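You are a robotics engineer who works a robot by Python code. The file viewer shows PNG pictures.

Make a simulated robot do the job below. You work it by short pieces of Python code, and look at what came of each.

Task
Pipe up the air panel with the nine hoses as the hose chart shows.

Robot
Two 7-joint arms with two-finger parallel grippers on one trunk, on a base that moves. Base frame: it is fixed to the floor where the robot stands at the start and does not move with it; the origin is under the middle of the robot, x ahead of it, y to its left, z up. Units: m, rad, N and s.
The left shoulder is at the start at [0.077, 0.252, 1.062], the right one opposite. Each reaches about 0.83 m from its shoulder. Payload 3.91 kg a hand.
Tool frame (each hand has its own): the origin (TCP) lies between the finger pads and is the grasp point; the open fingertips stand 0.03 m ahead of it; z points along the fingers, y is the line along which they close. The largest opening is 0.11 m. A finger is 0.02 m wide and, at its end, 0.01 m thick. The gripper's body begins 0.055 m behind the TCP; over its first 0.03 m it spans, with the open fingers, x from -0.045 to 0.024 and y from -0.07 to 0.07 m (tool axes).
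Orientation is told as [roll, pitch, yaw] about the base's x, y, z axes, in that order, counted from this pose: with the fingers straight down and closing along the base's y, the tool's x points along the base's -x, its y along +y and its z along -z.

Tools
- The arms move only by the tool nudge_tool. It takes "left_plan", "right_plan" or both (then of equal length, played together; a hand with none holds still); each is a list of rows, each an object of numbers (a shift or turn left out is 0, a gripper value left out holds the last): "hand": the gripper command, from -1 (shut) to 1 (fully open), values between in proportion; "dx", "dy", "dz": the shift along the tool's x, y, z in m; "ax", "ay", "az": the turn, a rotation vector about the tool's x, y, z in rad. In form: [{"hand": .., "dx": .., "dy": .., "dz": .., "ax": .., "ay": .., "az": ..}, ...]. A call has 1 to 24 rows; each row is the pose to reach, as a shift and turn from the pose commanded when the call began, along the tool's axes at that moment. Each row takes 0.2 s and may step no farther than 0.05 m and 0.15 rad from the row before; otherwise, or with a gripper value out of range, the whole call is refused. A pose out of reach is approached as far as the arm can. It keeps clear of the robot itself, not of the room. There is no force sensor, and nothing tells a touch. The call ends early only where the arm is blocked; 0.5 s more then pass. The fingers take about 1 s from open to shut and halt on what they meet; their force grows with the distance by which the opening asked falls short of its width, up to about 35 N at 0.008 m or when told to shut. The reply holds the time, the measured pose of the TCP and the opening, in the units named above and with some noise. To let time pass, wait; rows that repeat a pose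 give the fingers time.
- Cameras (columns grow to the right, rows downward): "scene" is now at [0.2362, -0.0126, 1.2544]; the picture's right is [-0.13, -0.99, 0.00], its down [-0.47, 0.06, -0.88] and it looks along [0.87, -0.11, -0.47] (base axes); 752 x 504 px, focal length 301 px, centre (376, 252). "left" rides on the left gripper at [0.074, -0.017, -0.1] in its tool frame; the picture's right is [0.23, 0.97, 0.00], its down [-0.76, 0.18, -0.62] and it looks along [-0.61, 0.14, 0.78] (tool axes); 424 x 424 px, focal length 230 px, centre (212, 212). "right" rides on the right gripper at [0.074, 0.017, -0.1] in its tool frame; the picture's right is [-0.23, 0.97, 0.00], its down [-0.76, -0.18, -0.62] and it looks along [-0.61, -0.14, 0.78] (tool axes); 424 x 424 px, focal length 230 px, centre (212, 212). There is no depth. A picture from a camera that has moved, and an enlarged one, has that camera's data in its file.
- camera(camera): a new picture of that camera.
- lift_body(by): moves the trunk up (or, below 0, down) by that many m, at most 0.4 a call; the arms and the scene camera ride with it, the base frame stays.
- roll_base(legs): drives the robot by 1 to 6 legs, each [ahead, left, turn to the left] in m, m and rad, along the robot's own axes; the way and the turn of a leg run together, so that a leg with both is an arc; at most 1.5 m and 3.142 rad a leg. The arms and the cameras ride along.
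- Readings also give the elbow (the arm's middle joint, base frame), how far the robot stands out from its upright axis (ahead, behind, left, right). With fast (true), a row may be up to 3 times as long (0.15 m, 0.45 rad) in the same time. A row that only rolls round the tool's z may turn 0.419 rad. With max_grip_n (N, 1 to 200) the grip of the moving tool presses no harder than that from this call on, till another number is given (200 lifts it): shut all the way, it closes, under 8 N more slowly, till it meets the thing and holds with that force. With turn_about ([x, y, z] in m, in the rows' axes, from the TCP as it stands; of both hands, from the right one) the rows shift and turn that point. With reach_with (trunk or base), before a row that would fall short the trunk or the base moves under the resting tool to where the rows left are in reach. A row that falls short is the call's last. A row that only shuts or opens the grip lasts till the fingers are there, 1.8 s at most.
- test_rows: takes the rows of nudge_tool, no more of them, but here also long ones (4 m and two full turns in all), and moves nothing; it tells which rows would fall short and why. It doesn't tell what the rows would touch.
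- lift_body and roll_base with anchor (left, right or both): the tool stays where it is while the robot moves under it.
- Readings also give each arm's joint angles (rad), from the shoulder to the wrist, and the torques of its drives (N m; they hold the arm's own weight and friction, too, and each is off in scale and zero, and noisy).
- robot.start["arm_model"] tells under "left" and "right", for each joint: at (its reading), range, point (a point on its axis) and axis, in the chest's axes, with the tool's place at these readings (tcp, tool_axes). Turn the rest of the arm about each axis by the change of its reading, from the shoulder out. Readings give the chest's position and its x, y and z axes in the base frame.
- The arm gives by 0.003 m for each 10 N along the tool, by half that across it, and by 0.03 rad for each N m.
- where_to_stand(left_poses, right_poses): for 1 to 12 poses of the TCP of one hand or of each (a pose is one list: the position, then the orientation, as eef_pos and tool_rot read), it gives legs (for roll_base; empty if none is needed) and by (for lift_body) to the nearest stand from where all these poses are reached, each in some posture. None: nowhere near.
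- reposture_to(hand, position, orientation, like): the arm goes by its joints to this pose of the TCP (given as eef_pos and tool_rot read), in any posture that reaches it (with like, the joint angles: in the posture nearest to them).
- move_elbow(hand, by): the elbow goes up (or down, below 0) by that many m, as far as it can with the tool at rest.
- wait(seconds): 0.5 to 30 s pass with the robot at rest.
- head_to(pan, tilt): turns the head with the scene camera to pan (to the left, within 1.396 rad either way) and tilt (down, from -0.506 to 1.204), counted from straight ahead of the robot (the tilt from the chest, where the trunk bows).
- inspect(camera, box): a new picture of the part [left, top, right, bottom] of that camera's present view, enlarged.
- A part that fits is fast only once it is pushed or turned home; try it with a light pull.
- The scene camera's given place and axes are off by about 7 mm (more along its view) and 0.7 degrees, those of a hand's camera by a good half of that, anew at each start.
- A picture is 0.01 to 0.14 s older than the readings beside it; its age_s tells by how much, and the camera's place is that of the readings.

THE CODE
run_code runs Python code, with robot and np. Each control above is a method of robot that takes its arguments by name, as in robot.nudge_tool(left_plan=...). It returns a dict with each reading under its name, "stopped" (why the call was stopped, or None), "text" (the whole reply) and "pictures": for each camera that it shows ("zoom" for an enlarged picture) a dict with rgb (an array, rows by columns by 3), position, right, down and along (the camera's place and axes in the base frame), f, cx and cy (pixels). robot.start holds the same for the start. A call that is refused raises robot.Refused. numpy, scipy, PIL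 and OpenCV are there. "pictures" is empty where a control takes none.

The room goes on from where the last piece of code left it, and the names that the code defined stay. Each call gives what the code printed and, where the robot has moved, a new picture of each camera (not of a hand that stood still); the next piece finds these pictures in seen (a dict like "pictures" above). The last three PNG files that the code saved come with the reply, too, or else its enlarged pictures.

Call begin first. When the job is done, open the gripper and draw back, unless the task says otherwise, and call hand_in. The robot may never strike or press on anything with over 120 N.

Request:
begin()

```text
The code runs in /workdir/runs/start0.
clock: 0.0
left_eef_pos: [0.4627, 0.0002, 1.2115]
left_tool_rot: [0.001, -0.001, 0.001]
left_gripper_width: 0.1102
left_joint angles: [2.777, 0.087, -1.433, 1.145, -1.026, 1.976, -1.923]
left_joint torques: [15.07, 3.15, 5.32, -3.7, 0.0, 0.03, -0.04]
left_elbow: [0.3418, 0.2511, 1.2662]
right_eef_pos: [0.2659, -0.2495, 1.2864]
right_tool_rot: [0.0, 0.0, 0.001]
right_gripper_width: 0.1101
right_joint angles: [0.559, 2.407, 0.979, 1.752, -0.426, 1.993, -2.218]
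right_joint torques: [3.94, 6.54, 2.31, -5.98, 0.03, 0.08, 0.08]
right_elbow: [0.0948, -0.456, 1.3278]
trunk travel left (down, up): [-0.325, 0.189]
robot x, y, heading: [-0.0026, 0.0004, 0.003]
stands out: [0.509, 0.311, 0.322, 0.536]
chest position: [0.0603, -0.0004, 1.0735]
chest axes: [[0.8457, 0.0, -0.5337], [0.0, 1.0, 0.0], [0.5337, 0.0, 0.8457]]
head pan, tilt: [-0.129, 0.492]
at 0 s; pictures: scene, right, left
```

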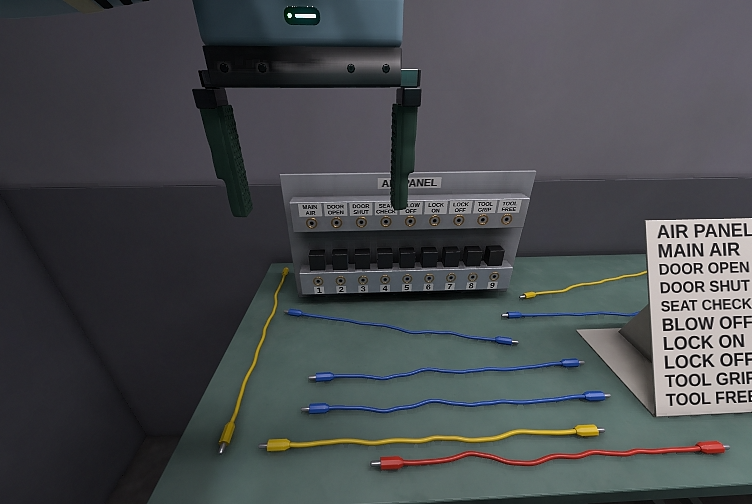

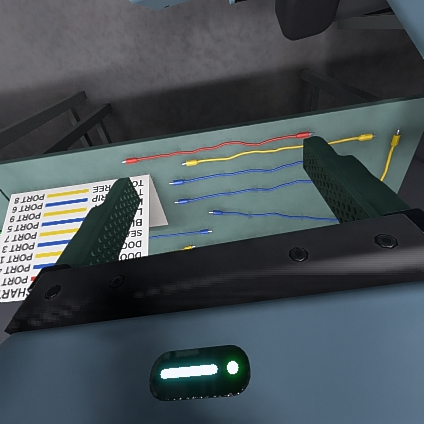

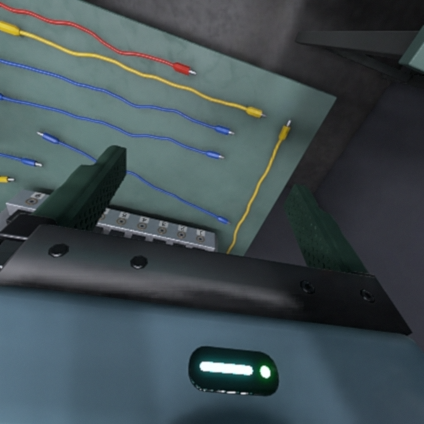

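```python
import json
print(robot.start.keys())
print(robot.start['arm_model'])
r=robot.inspect(camera='scene',box=[270,160,550,320])
from PIL import Image
Image.fromarray(r['pictures']['zoom']['rgb']).save('a.png')
print(r['text'])
r=robot.head_to(pan=-0.6,tilt=0.5)
print(r['text'])
print({k:v for k,v in r['pictures']['scene'].items() if k!='rgb'} if r['pictures'] else None)
```

```text
dict_keys(['stopped', 'text', 'clock', 'left_eef_pos', 'left_tool_rot', 'left_gripper_width', 'left_joint angles', 'left_joint torques', 'left_elbow', 'right_eef_pos', 'right_tool_rot', 'right_gripper_width', 'right_joint angles', 'right_joint torques', 'right_elbow', 'trunk travel left (down, up)', 'robot x, y, heading', 'stands out', 'chest position', 'chest axes', 'head pan, tilt', 'pictures', 'arm_model'])
{'left': {'at': [2.7763, 0.08692, -1.43239, 1.14441, -1.02556, 1.97606, -1.92318], 'range': [[-1.15192, 2.96706], [-0.40143, 2.56563], [-2.56563, 2.56563], [0.03491, 2.51327], [-2.86234, 2.86234], [-2.00713, 2.00713], [-3.00197, 3.00197]], 'point': [[0.02, 0.182, 0.0], [0.02, 0.252, 0.0], [0.0555, 0.2607, 0.0929], [0.1355, 0.2513, 0.3136], [0.1521, 0.1811, 0.3868], [0.1642, 0.0009, 0.4918], [0.1935, 0.0009, 0.4453]], 'axis': [[0.0, -1.0, 0.0], [-0.934, 0.0, 0.3572], [-0.3558, -0.0867, -0.9305], [0.9294, -0.1375, -0.3426], [-0.0578, 0.8624, -0.5028], [0.7937, 0.3452, 0.5008], [-0.5337, 0.0001, 0.8457]], 'slides': [False, False, False, False, False, False, False], 'tcp': [0.2656, 0.0009, 0.3312], 'tool_axes': [[-0.8457, -0.0001, -0.5337], [0.0, 1.0, -0.0002], [0.5337, -0.0001, -0.8457]]}, 'right': {'at': [0.55903, 2.40681, 0.97896, 1.75318, -0.42656, 1.99334, -2.21919], 'range': [[-1.15192, 2.96706], [-0.40143, 2.56563], [-2.56563, 2.56563], [0.03491, 2.51327], [-2.86234, 2.86234],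 [-2.00713, 2.00713], [-3.00197, 3.00197]], 'point': [[0.02, -0.182, 0.0], [0.02, -0.252, 0.0], [-0.0193, -0.3189, 0.0628], [-0.1056, -0.4567, 0.2324], [-0.092, -0.4016, 0.3181], [-0.0406, -0.2497, 0.452], [-0.0112, -0.2497, 0.4055]], 'axis': [[0.0, -1.0, 0.0], [-0.8478, 0.0, -0.5304], [-0.3935, -0.6705, 0.629], [-0.902, 0.4139, -0.123], [0.2463, 0.7271, 0.6409], [-0.6744, 0.6035, -0.4255], [0.5339, 0.0004, -0.8456]], 'slides': [False, False, False, False, False, False, False], 'tcp': [0.0608, -0.2497, 0.2913], 'tool_axes': [[-0.8456, -0.0005, -0.5339], [-0.0006, 1.0, 0.0], [0.5339, 0.0004, -0.8456]]}}
2.69 times; it has an f, cx and cy of its own
clock: 1.1
left_eef_pos: [0.4627, 0.0002, 1.2115]
left_tool_rot: [0.001, -0.001, 0.001]
left_gripper_width: 0.1102
left_joint angles: [2.777, 0.087, -1.433, 1.145, -1.026, 1.976, -1.923]
left_joint torques: [14.84, 3.21, 5.19, -3.74, -0.02, 0.01, -0.02]
left_elbow: [0.3418, 0.2511, 1.2662]
right_eef_pos: [0.2659, -0.2495, 1.2864]
right_tool_rot: [0.0, 0.0, 0.001]
right_gripper_width: 0.1101
right_joint angles: [0.559, 2.407, 0.979, 1.752, -0.426, 1.993, -2.218]
right_joint torques: [4.06, 6.59, 2.21, -5.83, 0.03, 0.07, 0.06]
right_elbow: [0.0948, -0.456, 1.3278]
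trunk travel left (down, up): [-0.325, 0.189]
robot x, y, heading: [-0.0026, 0.0004, 0.003]
stands out: [0.509, 0.311, 0.322, 0.536]
chest position: [0.0603, -0.0004, 1.0735]
chest axes: [[0.8457, 0.0, -0.5337], [0.0, 1.0, 0.0], [0.5337, 0.0, 0.8457]]
head pan, tilt: [-0.246, 0.492]
cut short: leg 1
None
at 1 s; pictures: scene, a.png
```

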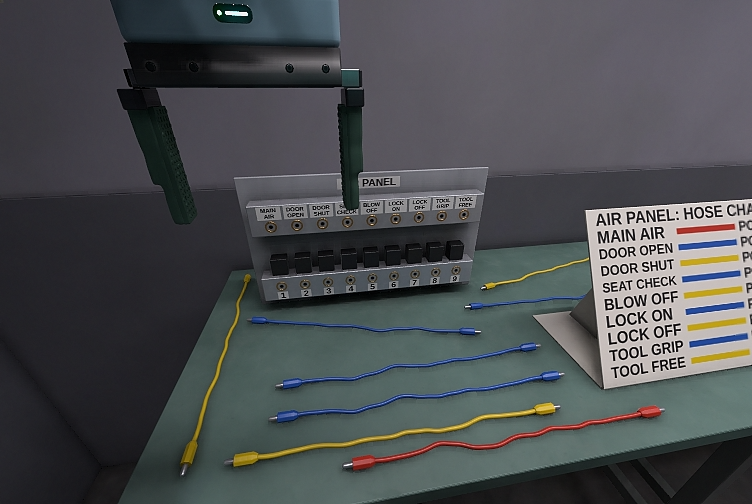

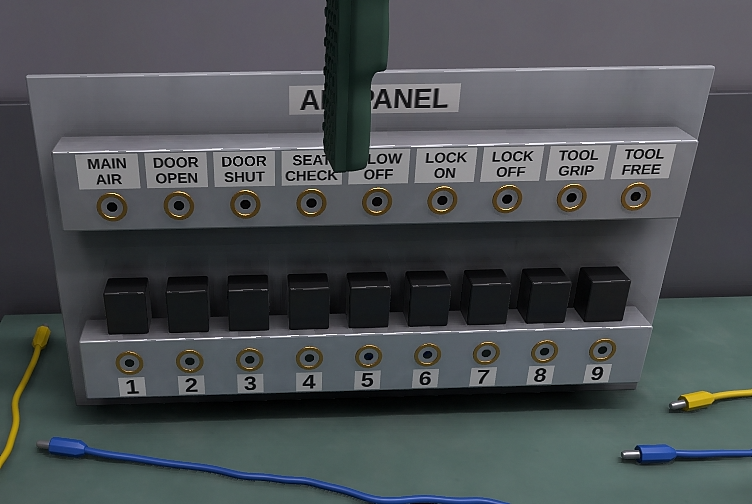

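```python
print(r['stopped'])
from scipy.spatial.transform import Rotation as Rot
import cv2, time
R0=np.diag([-1.,1,-1])
def rpy2R(rpy): return Rot.from_euler('xyz',rpy).as_matrix()@R0
def R2rpy(R): return Rot.from_matrix(R@R0.T).as_euler('xyz')
def save(img,name): Image.fromarray(img).save(name)
def ray(p,u,v):
    d=np.array(p['along'])+np.array(p['right'])*(u-p['cx'])/p['f']+np.array(p['down'])*(v-p['cy'])/p['f']
    return np.array(p['position'],float),d/np.linalg.norm(d)
def onz(p,u,v,z):
    o,d=ray(p,u,v); return o+d*(z-o[2])/d[2]
def proj(p,X):
    d=np.array(X)-np.array(p['position']); 
    M=np.array([p['right'],p['down'],p['along']]).T
    c=np.linalg.solve(M,d.T).T
    return np.stack([p['cx']+p['f']*c[...,0]/c[...,2],p['cy']+p['f']*c[...,1]/c[...,2]],-1)
def tri(rays):
    A=np.zeros((3,3));b=np.zeros(3)
    for o,d in rays:
        M=np.eye(3)-np.outer(d,d);A+=M;b+=M@o
    X=np.linalg.solve(A,b)
    return X,[float(np.linalg.norm(np.cross(X-o,d))) for o,d in rays]
np.set_printoptions(precision=4,suppress=True)
for k,p in robot.start['pictures'].items(): print(k,{a:b for a,b in p.items() if a!='rgb'})
for k,p in seen.items(): print(k,{a:b for a,b in p.items() if a!='rgb'})
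r=robot.inspect(camera='scene',box=[540,190,752,400]);save(r['pictures']['zoom']['rgb'],'a.png')
r=robot.inspect(camera='right',box=[0,160,170,330]);save(r['pictures']['zoom']['rgb'][::-1,::-1],'b.png')
```

```text
None
scene {'position': array([ 0.2362, -0.0126,  1.2544]), 'right': array([-0.1285, -0.9917,  0.    ]), 'down': array([-0.4687,  0.0607, -0.8813]), 'along': array([ 0.874 , -0.1132, -0.4726]), 'f': 300.7, 'cx': 376.0, 'cy': 252.0, 'age_s': 0.097}
right {'position': array([ 0.1929, -0.2337,  1.3871]), 'right': array([0.226 , 0.9742, 0.0007]), 'down': array([ 0.7614, -0.1771,  0.6236]), 'along': array([ 0.6076, -0.1404, -0.7817]), 'f': 230.0, 'cx': 212.0, 'cy': 212.0, 'age_s': 0.119}
left {'position': array([ 0.3873, -0.0166,  1.3117]), 'right': array([-0.229 ,  0.9734,  0.0001]), 'down': array([0.7611, 0.1791, 0.6235]), 'along': array([ 0.6069,  0.1429, -0.7818]), 'f': 230.0, 'cx': 212.0, 'cy': 212.0, 'age_s': 0.111}
scene {'position': array([ 0.2341, -0.0239,  1.2544]), 'right': array([-0.2439, -0.9698,  0.    ]), 'down': array([-0.4583,  0.1153, -0.8813]), 'along': array([ 0.8547, -0.215 , -0.4726]), 'f': 300.7, 'cx': 376.0, 'cy': 252.0, 'age_s': 0.106}
right {'position': array([ 0.1929, -0.2337,  1.3871]), 'right': array([0.226 , 0.9742, 0.0008]), 'down': array([ 0.7615, -0.1772,  0.6236]), 'along': array([ 0.6075, -0.1404, -0.7818]), 'f': 230.0, 'cx': 212.0, 'cy': 212.0, 'age_s': 0.094}
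left {'position': array([ 0.3873, -0.0166,  1.3117]), 'right': array([-0.229 ,  0.9734,  0.0001]), 'down': array([0.7611, 0.179 , 0.6235]), 'along': array([ 0.6069,  0.1429, -0.7817]), 'f': 230.0, 'cx': 212.0, 'cy': 212.0, 'age_s': 0.086}
at 1 s; pictures: a.png, b.png
```

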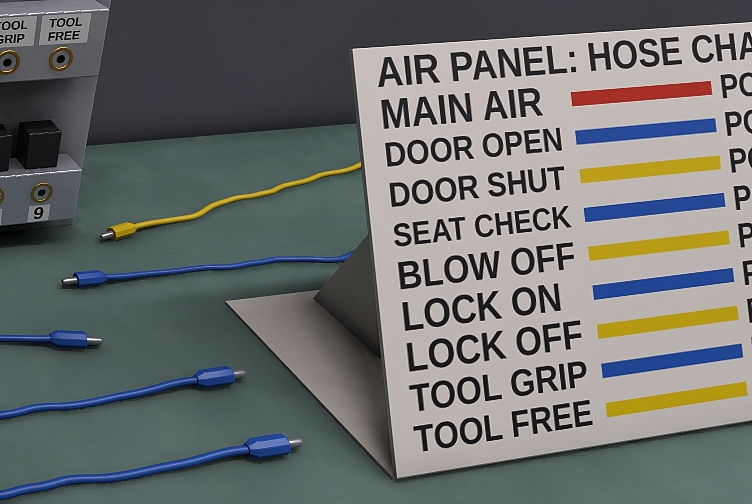

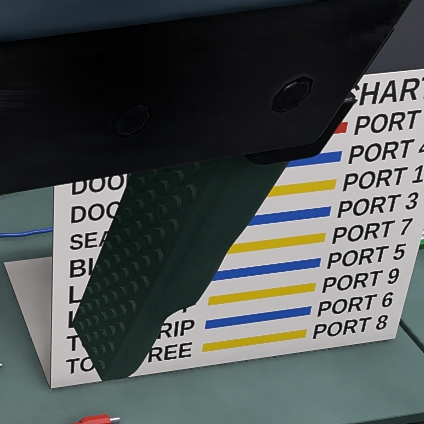

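```python
P=robot.start['pictures']
s,l,rr=P['scene'],P['left'],P['right']
# red left tip, yellow left tip, yellow side tip
for a,b,c in [((371,464),(194,73),(311,135)),((260,447),(265,116),(375,137)),((221,453),(290,121),(398,130))]:
    print(tri([ray(s,*a),ray(l,*b)]), tri([ray(s,*a),ray(l,*b),ray(rr,*c)]))
print(tri([ray(s,318,281),ray(l,200,241)]))
print(tri([ray(s,340,281),ray(l,181,236)]))
```

```text
(array([ 0.459 , -0.0346,  0.8077]), [2.2513426659514853e-05, 2.2513426659525157e-05]) (array([ 0.4591, -0.0347,  0.8048]), [0.0012009197306779666, 0.0002878031729010207, 0.0014728885119782765])
(array([0.5016, 0.1222, 0.8076]), [0.0025812940103940004, 0.002581294010393972]) (array([0.5   , 0.1222, 0.8092]), [0.003160970803228477, 0.002457008292520167, 0.0022284762712527096])
(array([0.498 , 0.1745, 0.812 ]), [0.00401997756918495, 0.0040199775691850265]) (array([0.4972, 0.1763, 0.8081]), [0.005187637449956729, 0.004042226848570717, 0.004495302169715243])
(array([0.853 , 0.0531, 0.8525]), [0.005140867245891701, 0.005140867245891631])
(array([ 0.8483, -0.0007,  0.8505]), [0.003662375512099582, 0.003662375512099595])
at 1 s; pictures: none, as the robot has not moved
```

```python
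ST={'r':robot.start}
def upd(r):
    if 'left_eef_pos' in r: ST['r']=r
    return r
def pose(h):
    r=ST['r']; return np.array(r[h+'_eef_pos'],float), rpy2R(r[h+'_tool_rot'])
def rows_to(p0,Ra,wps,step=0.04,astep=0.12,hand=None):
    rows=[];pp,Rp=p0,Ra
    for (p,R) in wps:
        p=np.array(p,float)
        rv=Rot.from_matrix(Rp.T@R).as_rotvec()
        n=max(1,int(np.ceil(max(np.linalg.norm(p-pp)/step,np.linalg.norm(rv)/astep)-1e-9)))
        for i in range(1,n+1):
            t=i/n
            rows.append((pp+(p-pp)*t,Rp@Rot.from_rotvec(rv*t).as_matrix()))
        pp,Rp=p,R
    return rows
def rel(p0,Ra,rows,hand=None):
    out=[]
    for p,R in rows:
        d=Ra.T@(p-p0);a=Rot.from_matrix(Ra.T@R).as_rotvec()
        o=dict(dx=float(d[0]),dy=float(d[1]),dz=float(d[2]),ax=float(a[0]),ay=float(a[1]),az=float(a[2]))
        if hand is not None:o['hand']=float(hand)
        out.append(o)
    return out
CMD={}
def cmdpose(h):
    if h in CMD: return CMD[h]
    return pose(h)
def path(h,wps,step=0.04,astep=0.12,hand=None,verbose=True,**kw):
    p0,Ra=cmdpose(h)
    rows=rows_to(p0,Ra,wps,step,astep)
    r=None
    while rows:
        ch,rows=rows[:20],rows[20:]
        r=upd(robot.nudge_tool(**{h+'_plan':rel(p0,Ra,ch,hand)},**kw))
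        p0,Ra=ch[-1]
        CMD[h]=(p0,Ra)
        pm,Rm=pose(h)
        e=np.linalg.norm(pm-p0);ea=np.linalg.norm(Rot.from_matrix(Rm.T@Ra).as_rotvec())
        if r['stopped'] or e>0.01 or ea>0.06:
            print('!!',h,'stopped',r['stopped'],'err',pm-p0,ea); print(r['text']); CMD.pop(h,None); return r
    if verbose: print(h,'at',pm,R2rpy(Rm),'err mm',(pm-p0)*1e3,'ang',round(ea,4),'w',r[h+'_gripper_width'])
    return r
def goto(h,p,R=None,**kw):
    if R is None:R=cmdpose(h)[1]
    return path(h,[(p,R)],**kw)
r=goto('right',[0.33,-0.42,1.25],rpy2R([0,0,0]))
print(r['text'])
r=goto('left',[0.42,0.33,1.2],rpy2R([0,0,0]))
r=upd(robot.head_to(pan=-0.65,tilt=0.55));print(r['text'])
```

```text
right at [ 0.3301 -0.422   1.2507] [0.002 0.    0.002] err mm [ 0.1 -2.   0.7] ang 0.0028 w 0.1101
clock: 2.6
left_eef_pos: [0.4626, 0.0005, 1.2114]
left_tool_rot: [0.001, -0.001, 0.001]
left_gripper_width: 0.1102
left_joint angles: [2.775, 0.087, -1.433, 1.147, -1.026, 1.974, -1.922]
left_joint torques: [14.99, 3.39, 5.32, -3.7, 0.04, 0.03, 0.01]
left_elbow: [0.3414, 0.2541, 1.2642]
right_eef_pos: [0.3301, -0.422, 1.2507]
right_tool_rot: [0.002, 0.0, 0.002]
right_gripper_width: 0.1101
right_joint angles: [0.7, 2.269, 0.459, 1.621, -0.754, 2.012, -2.777]
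right_joint torques: [5.08, 11.96, 4.2, -4.44, -0.07, 0.02, 0.13]
right_elbow: [0.0737, -0.5002, 1.2903]
right joints allow a turn about the tool's z of: [5.934, -0.175]
trunk travel left (down, up): [-0.325, 0.189]
robot x, y, heading: [-0.0026, 0.0004, 0.003]
stands out: [0.509, 0.311, 0.323, 0.576]
chest position: [0.0592, 0.0002, 1.0732]
chest axes: [[0.8461, -0.0001, -0.533], [0.0, 1.0, -0.0002], [0.533, 0.0002, 0.8461]]
head pan, tilt: [-0.246, 0.492]
!! left stopped None err [ 0.0067 -0.0581  0.0005] 0.005478137388747887
clock: 4.7
left_eef_pos: [0.4267, 0.2719, 1.2005]
left_tool_rot: [-0.005, -0.001, -0.002]
left_gripper_width: 0.1102
left_joint angles: [2.95, 0.827, -1.663, 1.646, -0.944, 2.014, -2.204]
left_joint torques: [11.55, -5.26, 5.61, -4.25, -0.05, 0.13, 0.01]
left_elbow: [0.2458, 0.476, 1.2403]
left hand out of reach, approached as far as the arm can: row 8 (row 8: joint 1, 6 at its end (1 is at the shoulder); short by 0.021 m and 0.0 rad)
right_eef_pos: [0.3305, -0.4224, 1.2504]
right_tool_rot: [0.0, 0.0, 0.001]
right_gripper_width: 0.1101
right_joint angles: [0.7, 2.269, 0.461, 1.621, -0.754, 2.011, -2.775]
right_joint torques: [4.48, 11.74, 4.15, -4.73, 0.04, 0.16, 0.05]
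right_elbow: [0.0737, -0.5002, 1.2903]
left joints allow a turn about the tool's z of: [0.698, -5.061]
trunk travel left (down, up): [-0.325, 0.189]
robot x, y, heading: [-0.0026, 0.0004, 0.003]
stands out: [0.479, 0.311, 0.547, 0.576]
chest position: [0.0605, -0.0003, 1.0741]
chest axes: [[0.8459, 0.0002, -0.5333], [0.0001, 1.0, 0.0004], [0.5333, -0.0003, 0.8459]]
head pan, tilt: [-0.246, 0.492]
clock: 5.9
left_eef_pos: [0.4265, 0.272, 1.2006]
left_tool_rot: [-0.005, -0.001, 0.0]
left_gripper_width: 0.1102
left_joint angles: [2.95, 0.826, -1.662, 1.646, -0.944, 2.016, -2.203]
left_joint torques: [11.75, -5.15, 5.67, -3.82, 0.04, 0.02, -0.01]
left_elbow: [0.2482, 0.4749, 1.2403]
right_eef_pos: [0.3301, -0.4218, 1.2508]
right_tool_rot: [0.0, 0.0, 0.001]
right_gripper_width: 0.1101
right_joint angles: [0.7, 2.269, 0.461, 1.621, -0.752, 2.011, -2.775]
right_joint torques: [4.72, 11.68, 4.04, -4.65, 0.03, 0.1, 0.06]
right_elbow: [0.0737, -0.5002, 1.2903]
trunk travel left (down, up): [-0.325, 0.189]
robot x, y, heading: [-0.0026, 0.0004, 0.003]
stands out: [0.479, 0.311, 0.547, 0.576]
chest position: [0.0602, 0.0001, 1.0741]
chest axes: [[0.846, 0.0, -0.5331], [0.0, 1.0, 0.0], [0.5331, 0.0, 0.846]]
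head pan, tilt: [-0.649, 0.55]
at 6 s; pictures: scene, right, left
```

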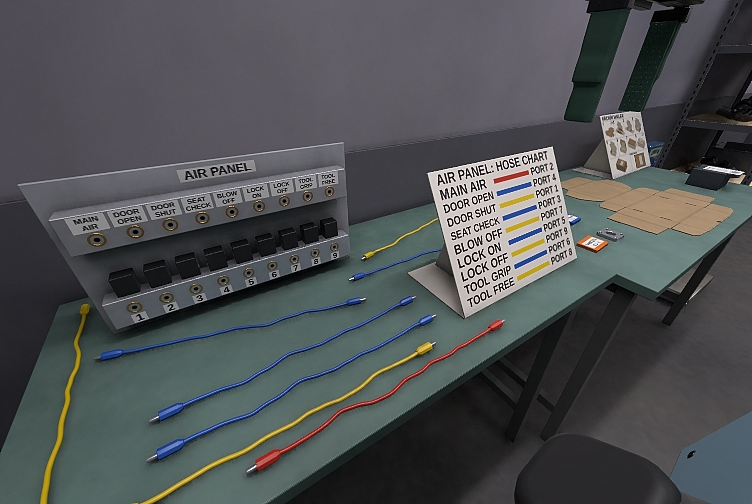

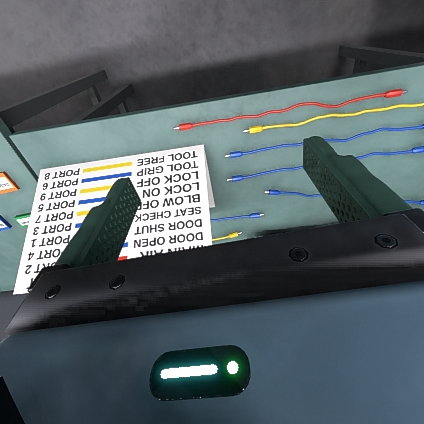

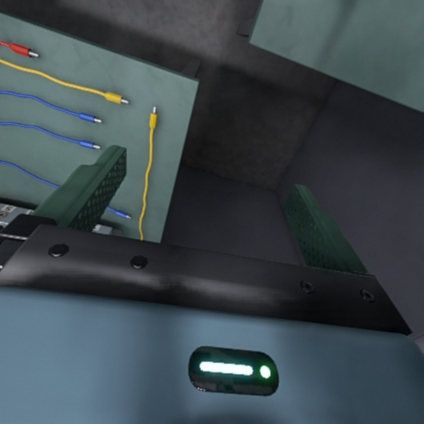

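```python
S1=seen['scene']
r=robot.inspect(camera='scene',box=[400,130,640,330]);save(r['pictures']['zoom']['rgb'],'a.png')
r=upd(robot.head_to(pan=-0.15,tilt=0.6))
r=robot.inspect(camera='scene',box=[270,120,420,290]);save(r['pictures']['zoom']['rgb'],'b.png')
r=robot.inspect(camera='scene',box=[340,330,460,440]);save(r['pictures']['zoom']['rgb'],'c.png')
```

```text
at 7 s; pictures: scene, a.png, b.png, c.png
```

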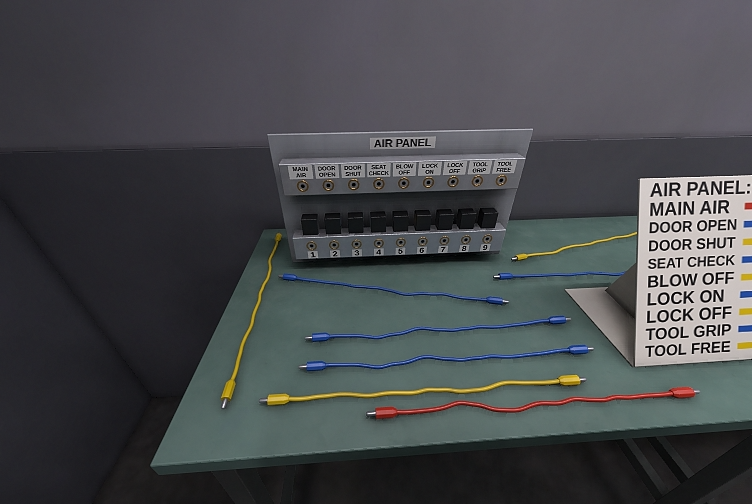

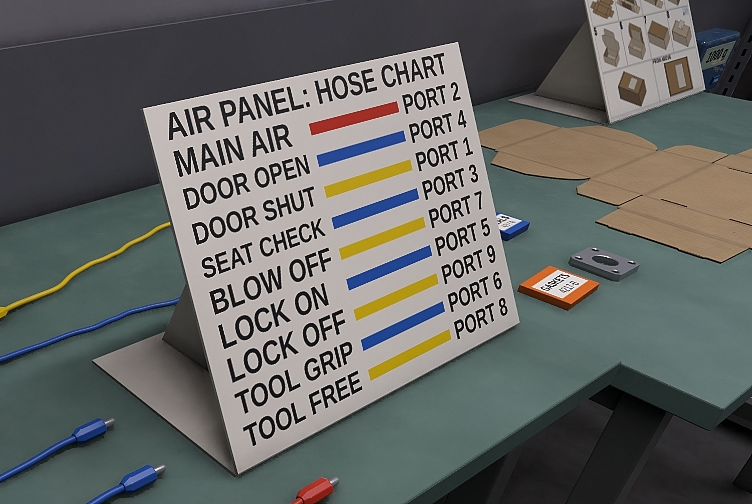

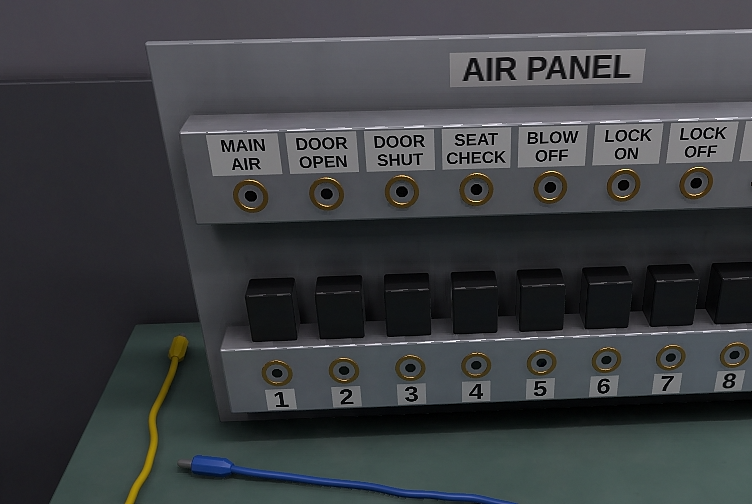

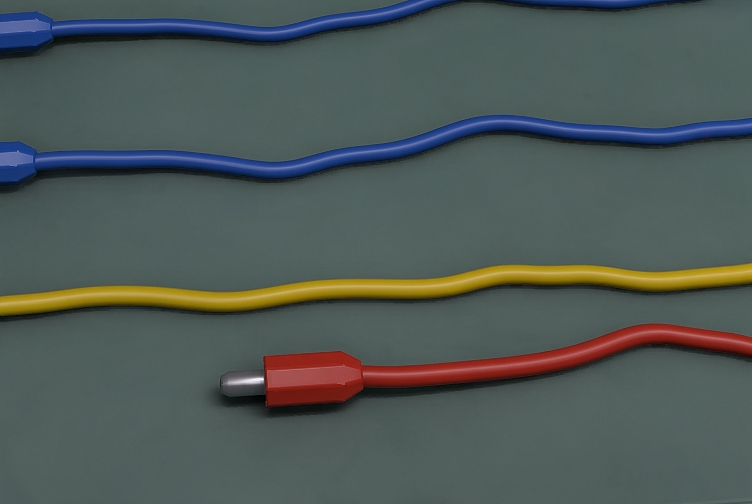

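```python
S2=seen['scene']
AM=robot.start['arm_model']
def chest():
    r=ST['r']; return np.array(r['chest position'],float),np.array(r['chest axes'],float).T
def fk(h,q,ch=None,full=False):
    m=AM[h]; T=np.eye(4); pts=[];axs=[]
    for i in range(7):
        a=np.array(m['axis'][i],float);a/=np.linalg.norm(a);p=np.array(m['point'][i])
        pts.append(T[:3,:3]@p+T[:3,3]);axs.append(T[:3,:3]@a)
        Ri=Rot.from_rotvec(a*(q[i]-m['at'][i])).as_matrix()
        Ti=np.eye(4);Ti[:3,:3]=Ri;Ti[:3,3]=p-Ri@p
        T=T@Ti
    p=T[:3,:3]@np.array(m['tcp'])+T[:3,3];R=T[:3,:3]@np.array(m['tool_axes']).T
    cp,cR=ch if ch is not None else chest()
    if full: return cp+cR@p,cR@R,np.array([cp+cR@x for x in pts]),np.array([cR@x for x in axs])
    return cp+cR@p,cR@R
for h in ['left','right']:
    p,R,pts,ax=fk(h,ST['r'][h+'_joint angles'],full=True);print(p,R2rpy(R),pose(h)[0]);print(pts)
    p,R,pts,ax=fk(h,np.zeros(7),(np.zeros(3),np.eye(3)),full=True);print(p,R);print(pts);print(ax)
for n,uv in dict(table_fl=(151,463),table_fr=(751,424),table_bl=(264,229),table_br=(636,216),panel_l=(293,258),panel_r=(503,253),chart_fl=(635,366),chart_bl=(566,289),
  y1a=(224,407),y1b=(279,233),b1a=(279,277),b1b=(508,302),b2a=(306,339),b2b=(571,319),b3a=(299,367),b3b=(593,348),y2a=(261,401),y2b=(586,379),ra=(366,415),rb=(700,392),y3a=(511,260),b4a=(493,277)).items():
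    print(n,onz(S2,*uv,0.805))
```

```text
[0.4271 0.2728 1.2009] [-0.0025 -0.001  -0.0024] [0.4265 0.2721 1.2006]
[[0.0771 0.1821 1.0634]
 [0.0771 0.2521 1.0634]
 [0.1234 0.3255 1.1128]
 [0.2486 0.4766 1.242 ]
 [0.3159 0.4254 1.3004]
 [0.4268 0.2732 1.3908]
 [0.4269 0.2731 1.3359]]
[ 0.0202  0.2519 -0.83  ] [[-1.     -0.0001 -0.    ]
 [-0.0001  1.     -0.0002]
 [ 0.     -0.0003 -1.    ]]
[[ 0.02    0.182   0.    ]
 [ 0.02    0.252   0.    ]
 [ 0.02    0.252  -0.0998]
 [ 0.05    0.252  -0.3328]
 [ 0.0201  0.252  -0.4312]
 [ 0.0201  0.2519 -0.6401]
 [ 0.0202  0.2519 -0.695 ]]
[[ 0.     -1.      0.    ]
 [ 1.      0.      0.    ]
 [-0.0001  0.0001  1.    ]
 [ 0.0001 -1.      0.0001]
 [ 0.      0.0002  1.    ]
 [ 0.0001 -1.      0.0002]
 [ 0.      0.0002  1.    ]]
[ 0.331  -0.4209  1.2504] [ 0.0022 -0.0013  0.0007] [ 0.3302 -0.4219  1.2508]
[[ 0.0771 -0.1819  1.0634]
 [ 0.0771 -0.2519  1.0634]
 [ 0.0683 -0.3283  1.127 ]
 [ 0.073  -0.4983  1.2891]
 [ 0.1546 -0.4889  1.351 ]
 [ 0.3308 -0.4212  1.4404]
 [ 0.3309 -0.4212  1.3854]]
[ 0.0199 -0.2519 -0.8301] [[-1.     -0.     -0.    ]
 [-0.      1.      0.0002]
 [ 0.      0.0001 -1.    ]]
[[ 0.02   -0.182   0.    ]
 [ 0.02   -0.252   0.    ]
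 [ 0.02   -0.252  -0.0998]
 [ 0.05   -0.2519 -0.3328]
 [ 0.0201 -0.2519 -0.4312]
 [ 0.02   -0.2519 -0.6401]
 [ 0.02   -0.2519 -0.6951]]
[[ 0.     -1.      0.    ]
 [-1.      0.     -0.    ]
 [ 0.      0.0001 -1.    ]
 [ 0.     -1.     -0.0001]
 [-0.      0.0002 -1.    ]
 [ 0.0001 -1.     -0.0002]
 [-0.      0.0002 -1.    ]]
table_fl [0.4397 0.2453 0.805 ]
table_fr [ 0.3645 -0.5697  0.805 ]
table_bl [1.0369 0.1945 0.805 ]
table_br [ 0.9457 -0.9502  0.805 ]
panel_l [0.8748 0.0998 0.805 ]
panel_r [ 0.8161 -0.4346  0.805 ]
chart_fl [ 0.4715 -0.4875  0.805 ]
chart_bl [ 0.6645 -0.5024  0.805 ]
y1a [0.5017 0.172  0.805 ]
y1b [1.0068 0.1486 0.805 ]
b1a [0.8021 0.1261 0.805 ]
b1b [ 0.6455 -0.3556  0.805 ]
b2a [0.611  0.0572 0.805 ]
b2b [ 0.5827 -0.4533  0.805 ]
b3a [0.5537 0.0664 0.805 ]
b3b [ 0.5146 -0.4451  0.805 ]
y2a [0.503  0.1194 0.805 ]
y2b [ 0.4623 -0.3896  0.805 ]
ra [ 0.4586 -0.034   0.805 ]
rb [ 0.4161 -0.5476  0.805 ]
y3a [ 0.7842 -0.4391  0.805 ]
b4a [ 0.7278 -0.3632  0.805 ]
at 7 s; pictures: none, as the robot has not moved
```

```python
r=upd(robot.lift_body(by=0.18));CMD.clear();print(r['text'])
r=upd(robot.head_to(pan=-0.5,tilt=0.9))
print({a:b for a,b in robot.camera(camera='scene')['pictures']['scene'].items() if a!='rgb'})
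```

```text
clock: 10.0
left_eef_pos: [0.429, 0.2731, 1.3791]
left_tool_rot: [-0.006, 0.003, -0.002]
left_gripper_width: 0.1102
left_joint angles: [2.431, 0.723, -1.646, 1.426, -1.079, 2.012, -2.346]
left_joint torques: [14.33, -3.91, 6.19, -3.37, 0.09, 0.11, -0.03]
left_elbow: [0.2186, 0.4485, 1.421]
right_eef_pos: [0.3348, -0.4207, 1.4289]
right_tool_rot: [0.002, 0.002, 0.001]
right_gripper_width: 0.1101
right_joint angles: [0.052, 2.311, 0.578, 1.468, -0.813, 1.955, -2.822]
right_joint torques: [8.02, 11.11, 4.54, -4.65, 0.08, 0.19, 0.11]
right_elbow: [0.0647, -0.4876, 1.4835]
trunk travel left (down, up): [-0.505, 0.009]
robot x, y, heading: [-0.0024, 0.0004, 0.003]
stands out: [0.482, 0.28, 0.52, 0.563]
chest position: [-0.0074, 0.0006, 1.2563]
chest axes: [[0.9865, 0.0, -0.1638], [0.0, 1.0, 0.0], [0.1638, 0.0, 0.9865]]
head pan, tilt: [-0.15, 0.599]
{'position': array([ 0.0932, -0.0385,  1.4225]), 'right': array([-0.4789, -0.8779,  0.    ]), 'down': array([-0.6872,  0.3749, -0.6222]), 'along': array([ 0.5462, -0.298 , -0.7828]), 'f': 300.7, 'cx': 376.0, 'cy': 252.0, 'age_s': 0.112}
at 11 s; pictures: scene, right, left
```

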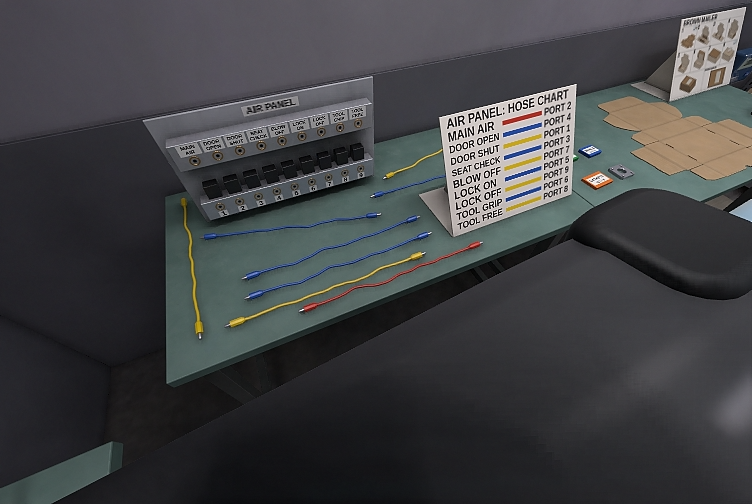

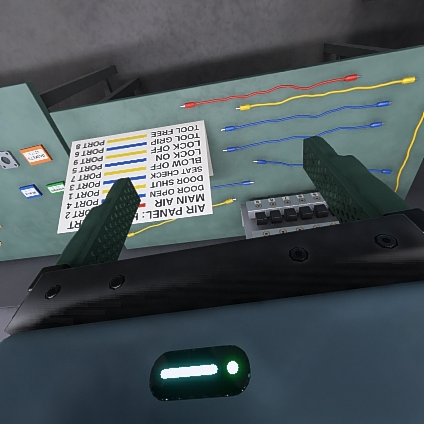

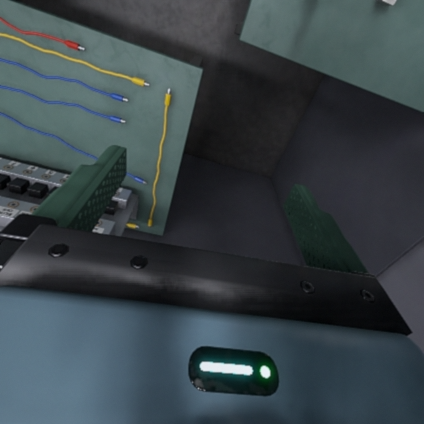

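```python
L3=seen['left'];R3=seen['right'];S3=seen['scene']
r=robot.inspect(camera='left',box=[90,160,190,260]);save(r['pictures']['zoom']['rgb'][::-1,::-1],'a.png')
r=robot.inspect(camera='right',box=[90,150,290,290]);save(r['pictures']['zoom']['rgb'][::-1,::-1],'b.png')
print(onz(L3,133,226,0.808),onz(L3,151,224,0.808))
```

```text
[1.0141 0.088  0.808 ] [0.9872 0.1563 0.808 ]
at 11 s; pictures: a.png, b.png
```

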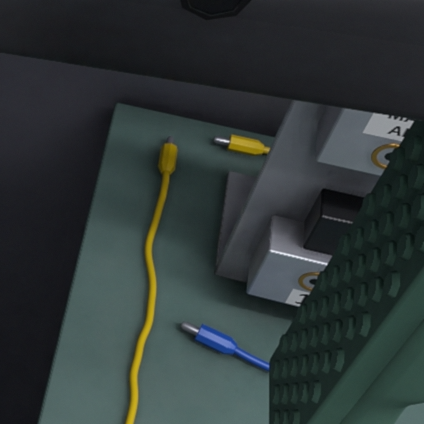

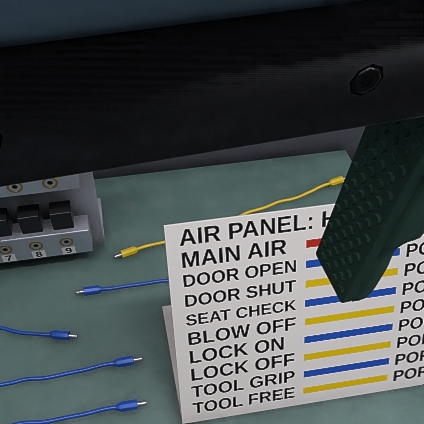

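```python
from scipy.optimize import least_squares
def Rw(yaw,tilt,roll=0): return Rot.from_euler('z',yaw).as_matrix()@Rot.from_euler('x',roll).as_matrix()@Rot.from_euler('y',-tilt).as_matrix()@R0
RNG=np.array(AM['left']['range'])
def _rod(a,t):
    K=np.array([[0,-a[2],a[1]],[a[2],0,-a[0]],[-a[1],a[0],0]]);return np.eye(3)+np.sin(t)*K+(1-np.cos(t))*K@K
_AX={h:[np.array(a)/np.linalg.norm(a) for a in AM[h]['axis']] for h in AM}
_PT={h:np.array(AM[h]['point']) for h in AM}
def fk(h,q,ch=None,full=False):
    m=AM[h];R=np.eye(3);t=np.zeros(3);pts=[];axs=[]
    for i in range(7):
        a=_AX[h][i];p=_PT[h][i]
        pts.append(R@p+t);axs.append(R@a)
        Ri=_rod(a,q[i]-m['at'][i]);t=t+R@(p-Ri@p);R=R@Ri
    p=R@np.array(m['tcp'])+t;R=R@np.array(m['tool_axes']).T
    cp,cR=ch if ch is not None else chest()
    if full: return cp+cR@p,cR@R,np.array(pts)@cR.T+cp,np.array(axs)@cR.T
    return cp+cR@p,cR@R
def ik(h,p,R,q0,ch=None,it=80,center=0.1):
    q=np.array(q0,float);mid=RNG.mean(1);half=(RNG[:,1]-RNG[:,0])/2
    for k in range(it):
        pp,RR,pts,ax=fk(h,q,ch,True)
        e=np.r_[p-pp,0.3*Rot.from_matrix(R@RR.T).as_rotvec()]
        J=np.r_[np.cross(ax,pp-pts).T,0.3*ax.T]
        Ji=J.T@np.linalg.inv(J@J.T+1e-4*np.eye(6))
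        dq=Ji@e
        if center and k<it-10: dq+=(np.eye(7)-Ji@J)@(-center*((q-mid)/half)**5*3)
        n=np.abs(dq).max()
        if n>0.3:dq*=0.3/n
        q=np.clip(q+dq,RNG[:,0]+0.01,RNG[:,1]-0.01)
        if not center and np.linalg.norm(e)<1e-4:break
    return q,float(np.linalg.norm(e)),float(np.min(np.minimum(q-RNG[:,0],RNG[:,1]-q))),pts[3]
def iks(h,p,R,ch=None,n=12,seed=0):
    g=np.random.default_rng(seed);out=[]
    for i in range(n):
        q0=g.uniform(RNG[:,0]*0.7,RNG[:,1]*0.7);q,e,m,el=ik(h,np.array(p),R,q0,ch)
        if e<2e-3 and not any(np.abs(q-o[0]).max()<0.4 for o in out): out.append((q,m,el))
    return sorted(out,key=lambda o:-o[1])
CH0=(np.array([0.0603,0,1.0735]),np.array([[0.8457,0,-0.5337],[0,1,0],[0.5337,0,0.8457]]).T)
for dx in [0,0.1,0.2]:
  for p in [(0.83,0.05,0.86),(0.78,-0.39,0.86)]:
    print(dx,p,[(o[0].round(2),round(o[1],2),o[2].round(2)) for o in iks('right',p,Rw(-0.11,0.55),(CH0[0]+[dx,0,0],CH0[1]),n=6)][:2])
print(onz(L3,240,38,0.8),onz(L3,423,110,0.8),onz(L3,204,66,0.8),onz(L3,166,236,0.8))
print(robot.where_to_stand(left_poses=[[1.01,0.07,0.83,0,0,1.57]])['text'])
print(robot.where_to_stand(right_poses=[[0.83,0.05,0.86,0,-0.55,-0.11],[0.78,-0.39,0.86,0,-0.55,-0.11]])['text'])
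```

```text
0 (0.83, 0.05, 0.86) []
0 (0.78, -0.39, 0.86) [(array([ 1.75,  0.38, -0.47,  0.74,  0.54, -1.28,  0.12]), 0.7, array([ 0.38, -0.36,  0.97])), (array([ 1.86, -0.08,  0.96,  0.74, -0.72, -1.23, -0.43]), 0.32, array([ 0.4 , -0.25,  0.99]))]
0.1 (0.83, 0.05, 0.86) [(array([ 2.09, -0.3 , -1.71,  0.44, -1.92,  1.14, -2.17]), 0.1, array([ 0.49, -0.12,  1.05])), (array([ 1.95, -0.33, -1.09,  0.44,  0.59, -1.26,  0.87]), 0.07, array([ 0.48, -0.12,  1.02]))]
0.1 (0.78, -0.39, 0.86) [(array([ 1.63,  0.84, -0.89,  1.44,  0.91, -1.33,  0.56]), 0.68, array([ 0.4 , -0.48,  0.96])), (array([ 2.07,  0.93, -1.59,  1.44, -1.96,  1.06, -2.42]), 0.58, array([ 0.4 , -0.5 ,  1.05]))]
0.2 (0.83, 0.05, 0.86) [(array([ 1.92, -0.01, -1.39,  1.26,  0.78, -1.54,  1.32]), 0.39, array([ 0.6 , -0.22,  1.  ])), (array([ 2.18, -0.01, -1.77,  1.26, -2.02,  1.31, -1.65]), 0.39, array([ 0.61, -0.22,  1.07]))]
0.2 (0.78, -0.39, 0.86) [(array([ 1.92,  1.19, -1.43,  1.88, -2.08,  1.17, -2.25]), 0.63, array([ 0.42, -0.55,  1.03])), (array([ 1.54,  1.13, -0.95,  1.88,  0.98, -1.31,  0.79]), 0.63, array([ 0.42, -0.54,  0.99]))]
[0.3547 0.3217 0.8   ] [0.3926 0.8648 0.8   ] [0.4288 0.2505 0.8   ] [1.0473 0.2197 0.8   ]
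legs: [[0.3, -0.075, 0.0], [0.0, 0.0, -0.524]]
by: -0.1
legs: [[0.15, 0.075, 0.0], [0.0, 0.0, 0.262]]
by: -0.1
at 11 s; pictures: scene
```

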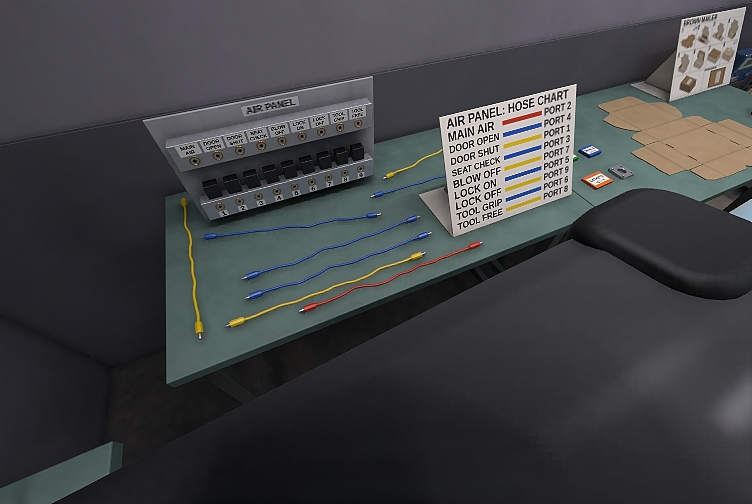

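```python
print('chart TL',tri([ray(S2,638,179),ray(S3,439,118),ray(R3,213,214),ray(S1,427,173)]))
print('chart TR',tri([ray(S3,576,84),ray(S1,553,146)]))
print('chart BR',tri([ray(S3,573,194),ray(S1,578,257),ray(R3,72,141)]))
print('panel TL',tri([ray(S2,267,134),ray(S3,142,121),ray(S1,18,185)]))
print('panel TR',tri([ray(S2,533,128),ray(S3,373,76),ray(S1,344,143)]))
print('U1',tri([ray(S2,302,186),ray(S3,194,161),ray(S1,97,240)]))
print('U9',tri([ray(S2,501,180),ray(S3,357,124),ray(S1,329,191)]))
print('L1',tri([ray(S2,312,245),ray(S3,220,207),ray(S1,134,306)]))
print('L9',tri([ray(S2,487,238),ray(S3,360,168),ray(S1,334,246)]))
print('left table corner',tri([ray(S3,123,443),ray(L3,240,38)]))
for h,p in [('right',(0.45,-0.28,1.2)),('left',(0.45,0.28,1.2))]:
    for o in iks(h,p,Rw(0,0.3),n=14): print(h,o[0].round(2),round(o[1],2),o[2].round(2))
```

```text
chart TL (array([ 0.6156, -0.4851,  1.075 ]), [0.0010221019195019614, 0.003764381448980711, 0.002897583847552299, 0.00043917964125559874])
chart TR (array([ 0.5787, -0.9041,  1.0775]), [0.0004689400232845325, 0.0004689400232847151])
chart BR (array([ 0.429 , -0.9001,  0.8172]), [0.0029477646716120224, 0.001527559827682661, 0.001486619367598883])
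panel TL (array([0.8376, 0.0959, 1.1108]), [0.0017739602160303338, 0.001414914073046195, 0.0025913040122839915])
panel TR (array([ 0.8101, -0.4195,  1.109 ]), [0.003160838870146414, 0.0017022273667678365, 0.0016122383795562798])
U1 (array([0.7962, 0.0419, 1.0233]), [0.002062710820327598, 0.0009989174879611912, 0.0023000014020618294])
U9 (array([ 0.7586, -0.3453,  1.0274]), [0.0016315744539269854, 0.0015205533960873758, 0.0009278789123564807])
L1 (array([0.7656, 0.0364, 0.9075]), [0.0015126673609499228, 0.001636279380506078, 0.00253213136348847])
L9 (array([ 0.7693, -0.3522,  0.8857]), [0.0016092782403302611, 0.002046060280211874, 0.0009612405767515189])
left table corner (array([0.3576, 0.3182, 0.8082]), [0.003986938600396369, 0.003986938600396316])
right [ 2.09  1.   -1.61  1.97 -1.54  1.57 -2.17] 0.44 [ 0.2  -0.52  1.32]
right [ 2.05  1.   -1.56  1.97  1.59 -1.59  0.97] 0.42 [ 0.21 -0.52  1.32]
right [-0.53  2.27  0.86  1.97  1.82 -1.22  0.92] 0.3 [ 0.17 -0.49  1.42]
left [ 2.09  1.   -1.61  1.97 -1.54  1.57 -2.18] 0.44 [0.2  0.52 1.32]
left [ 2.05  1.   -1.56  1.97  1.59 -1.59  0.97] 0.42 [0.21 0.52 1.32]
left [-0.53  2.27  0.86  1.97  1.82 -1.22  0.91] 0.3 [0.17 0.49 1.42]
at 11 s; pictures: none, as the robot has not moved
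```

```python
def repost(h,p,R,like=None):
    kw={} if like is None else dict(like=[float(x) for x in like])
    r=upd(robot.reposture_to(hand=h,position=[float(x) for x in p],orientation=[float(x) for x in R2rpy(R)],**kw))
    CMD[h]=(np.array(p,float),R)
    pm,Rm=pose(h)
    if r['stopped'] or np.linalg.norm(pm-p)>0.01: print('!!',r['text']);CMD.pop(h,None)
    print(h,'at',pm,R2rpy(Rm),'q',r[h+'_joint angles'])
    return r
for h,p in [('right',(0.48,-0.3,1.3)),('left',(0.48,0.3,1.3))]:
    q,e,m,el=ik(h,np.array(p),Rw(0,0.4),[2.05,1,-1.56,1.97,1.59,-1.59,0.97]);print(q,e,m,el)
    try: r=repost(h,p,Rw(0,0.4),q)
    except robot.Refused as ex: print(ex)
r=upd(robot.head_to(pan=-0.15,tilt=0.7));print(r['text'])
```

```text
[ 2.2291  0.9366 -1.5464  1.7507  1.645  -1.6604  0.8181] 3.8318634666378273e-16 0.34673396022053526 [ 0.205  -0.5028  1.3578]
right at [ 0.48   -0.2986  1.3007] [-0.004 -0.401  0.003] q [2.157, 0.934, -1.456, 1.756, 1.607, -1.703, 0.822]
[ 2.2243  0.9353 -1.5478  1.7501  1.6431 -1.6577  0.8185] 1.3558495678910074e-16 0.34942446277099104 [0.2046 0.5029 1.3584]
left at [0.4818 0.2996 1.3005] [-0.001 -0.397 -0.003] q [2.203, 0.939, -1.504, 1.752, 1.634, -1.681, 0.819]
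clock: 26.8
left_eef_pos: [0.4817, 0.2999, 1.301]
left_tool_rot: [0.0, -0.402, -0.003]
left_gripper_width: 0.1102
left_joint angles: [2.203, 0.939, -1.503, 1.754, 1.632, -1.681, 0.819]
left_joint torques: [13.6, -4.11, 6.94, -2.79, -0.28, 0.26, -0.01]
left_elbow: [0.2079, 0.5053, 1.3521]
right_eef_pos: [0.4796, -0.3, 1.2997]
right_tool_rot: [0.0, -0.399, 0.001]
right_gripper_width: 0.1101
right_joint angles: [2.176, 0.937, -1.468, 1.752, 1.62, -1.698, 0.819]
right_joint torques: [13.17, -3.13, 6.18, -2.19, -0.27, 0.35, 0.07]
right_elbow: [0.2108, -0.5034, 1.3496]
trunk travel left (down, up): [-0.505, 0.009]
robot x, y, heading: [-0.0026, 0.0004, 0.003]
stands out: [0.501, 0.28, 0.573, 0.573]
chest position: [-0.0079, -0.0, 1.2543]
chest axes: [[0.9862, 0.0, -0.1654], [0.0, 1.0, 0.0], [0.1654, 0.0, 0.9862]]
head pan, tilt: [-0.15, 0.7]
at 27 s; pictures: scene, right, left
```

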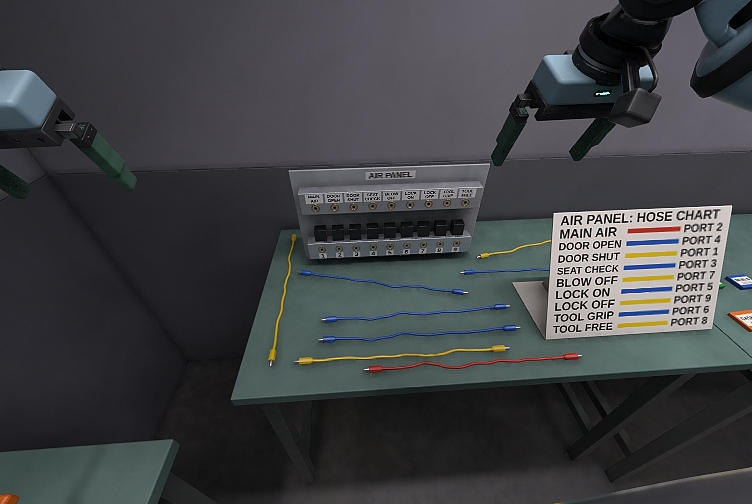

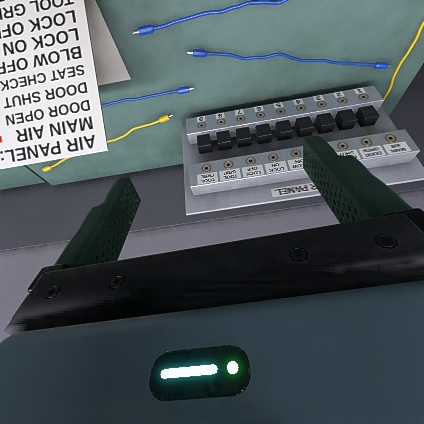

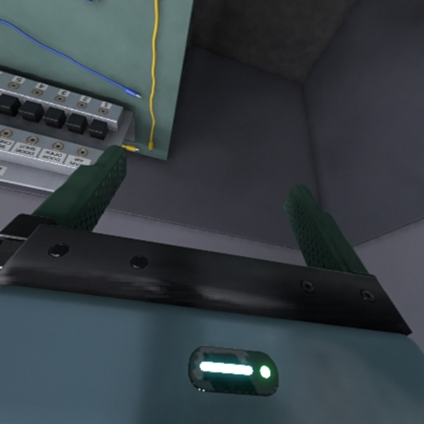

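```python
S4=seen['scene'];R4=seen['right'];L4=seen['left']
r=goto('right',[0.42,-0.3,1.2],Rw(1.2,-0.1))
print(r['text'])
```

```text
right at [ 0.4194 -0.3013  1.2009] [0.002 0.102 1.202] err mm [-0.6 -1.3  0.9] ang 0.0033 w 0.1101
clock: 29.5
left_eef_pos: [0.4816, 0.3, 1.301]
left_tool_rot: [0.0, -0.402, -0.003]
left_gripper_width: 0.1102
left_joint angles: [2.175, 0.937, -1.484, 1.751, 1.62, -1.686, 0.817]
left_joint torques: [13.61, -3.62, 6.78, -2.53, -0.3, 0.32, -0.02]
left_elbow: [0.2089, 0.5053, 1.3499]
right_eef_pos: [0.4194, -0.3013, 1.2009]
right_tool_rot: [0.002, 0.102, 1.202]
right_gripper_width: 0.1101
right_joint angles: [2.039, 0.935, -1.566, 1.826, 1.787, -1.868, -0.297]
right_joint torques: [13.26, -2.49, 6.65, -2.01, 0.07, -0.13, 0.11]
right_elbow: [0.2196, -0.5034, 1.3185]
right joints allow a turn about the tool's z of: [3.316, -2.618]
trunk travel left (down, up): [-0.505, 0.009]
robot x, y, heading: [-0.0026, 0.0004, 0.003]
stands out: [0.501, 0.28, 0.573, 0.57]
chest position: [-0.0099, 0.0007, 1.2579]
chest axes: [[0.9876, 0.0, -0.1571], [0.0, 1.0, -0.0001], [0.1571, 0.0001, 0.9876]]
head pan, tilt: [-0.15, 0.7]
at 29 s; pictures: scene, right
```

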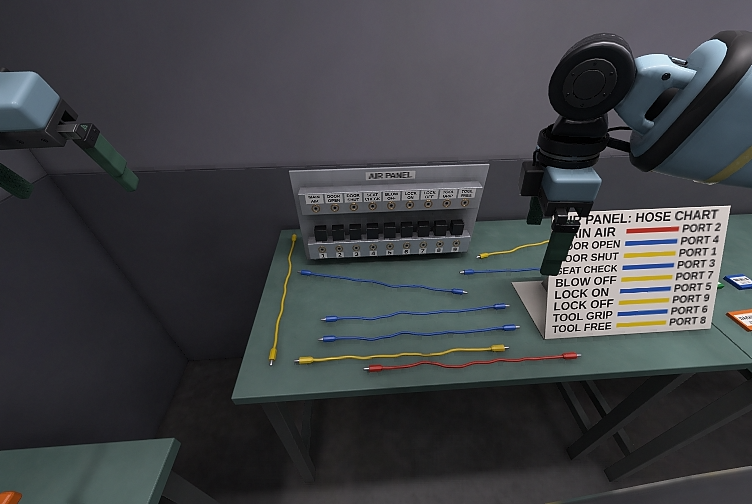

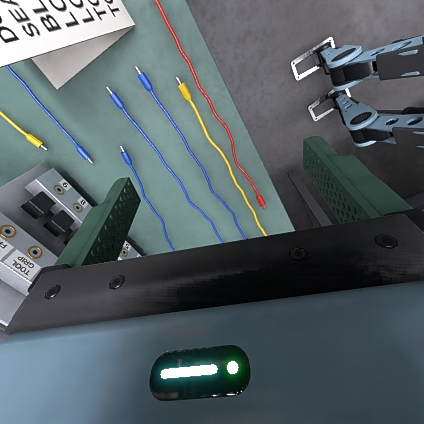

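```python
r=goto('right',[0.42,-0.36,1.4],Rw(1.5,0.2))
r=goto('left',[0.45,0.3,1.42],Rw(0,0.5))
r=upd(robot.lift_body(by=-0.18));CMD.clear();print(r['text'])
r=goto('right',[0.42,-0.3,1.15],Rw(2.1,0.3))
print(r['text'])
r=robot.camera(camera='right');R5=r['pictures']['right']
save(cv2.resize(R5['rgb'][::-1,::-1],None,fx=2,fy=2,interpolation=cv2.INTER_CUBIC),'a.png')
```

```text
right at [ 0.4187 -0.3595  1.4022] [-0.001 -0.197  1.499] err mm [-1.3  0.5  2.2] ang 0.0034 w 0.1101
left at [0.4509 0.3011 1.4195] [ 0.001 -0.5   -0.002] err mm [ 0.9  1.1 -0.5] ang 0.0018 w 0.1102
clock: 35.1
left_eef_pos: [0.4506, 0.3006, 1.2414]
left_tool_rot: [-0.002, -0.5, 0.002]
left_gripper_width: 0.1102
left_joint angles: [2.723, 0.923, -1.178, 1.789, 1.738, -2.009, 0.915]
left_joint torques: [10.51, -4.17, 4.59, -2.89, -0.39, 0.34, -0.02]
left_elbow: [0.256, 0.5008, 1.2007]
right_eef_pos: [0.452, -0.3612, 1.1753]
right_tool_rot: [0.12, -0.191, 1.473]
right_gripper_width: 0.1101
right_joint angles: [2.951, 0.974, -1.834, 1.468, 2.241, -2.007, -0.846]
right_joint torques: [10.9, -6.85, 5.25, -2.33, 0.17, 0.21, 0.07]
right_elbow: [0.2264, -0.5103, 1.2123]
trunk travel left (down, up): [-0.325, 0.189]
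robot x, y, heading: [-0.0027, 0.0004, 0.003]
stands out: [0.53, 0.311, 0.577, 0.582]
chest position: [0.0595, 0.0002, 1.0741]
chest axes: [[0.8466, 0.0, -0.5323], [0.0, 1.0, 0.0], [0.5323, 0.0, 0.8466]]
head pan, tilt: [-0.15, 0.7]
the right hand was carried 0.035 m aside
right at [ 0.4219 -0.2973  1.1497] [ 0.001 -0.302  2.104] err mm [ 1.9  2.7 -0.3] ang 0.0048 w 0.1101
clock: 36.9
left_eef_pos: [0.4495, 0.3008, 1.2407]
left_tool_rot: [-0.002, -0.497, 0.002]
left_gripper_width: 0.1102
left_joint angles: [2.724, 0.923, -1.178, 1.787, 1.74, -2.011, 0.915]
left_joint torques: [10.63, -4.21, 4.89, -3.22, -0.31, 0.34, 0.02]
left_elbow: [0.2564, 0.4994, 1.1958]
right_eef_pos: [0.4219, -0.2973, 1.1497]
right_tool_rot: [0.001, -0.302, 2.104]
right_gripper_width: 0.1101
right_joint angles: [2.772, 1.005, -1.593, 1.689, 2.318, -1.939, -1.194]
right_joint torques: [11.09, -5.37, 5.89, -2.41, 0.35, 0.25, 0.03]
right_elbow: [0.2436, -0.5156, 1.1826]
right joints allow a turn about the tool's z of: [4.189, -1.745]
trunk travel left (down, up): [-0.325, 0.189]
robot x, y, heading: [-0.0026, 0.0004, 0.003]
stands out: [0.508, 0.311, 0.577, 0.585]
chest position: [0.0596, 0.0009, 1.0722]
chest axes: [[0.8458, -0.0001, -0.5334], [0.0, 1.0, -0.0001], [0.5334, 0.0001, 0.8458]]
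head pan, tilt: [-0.15, 0.7]
at 37 s; pictures: scene, right, left, a.png
```

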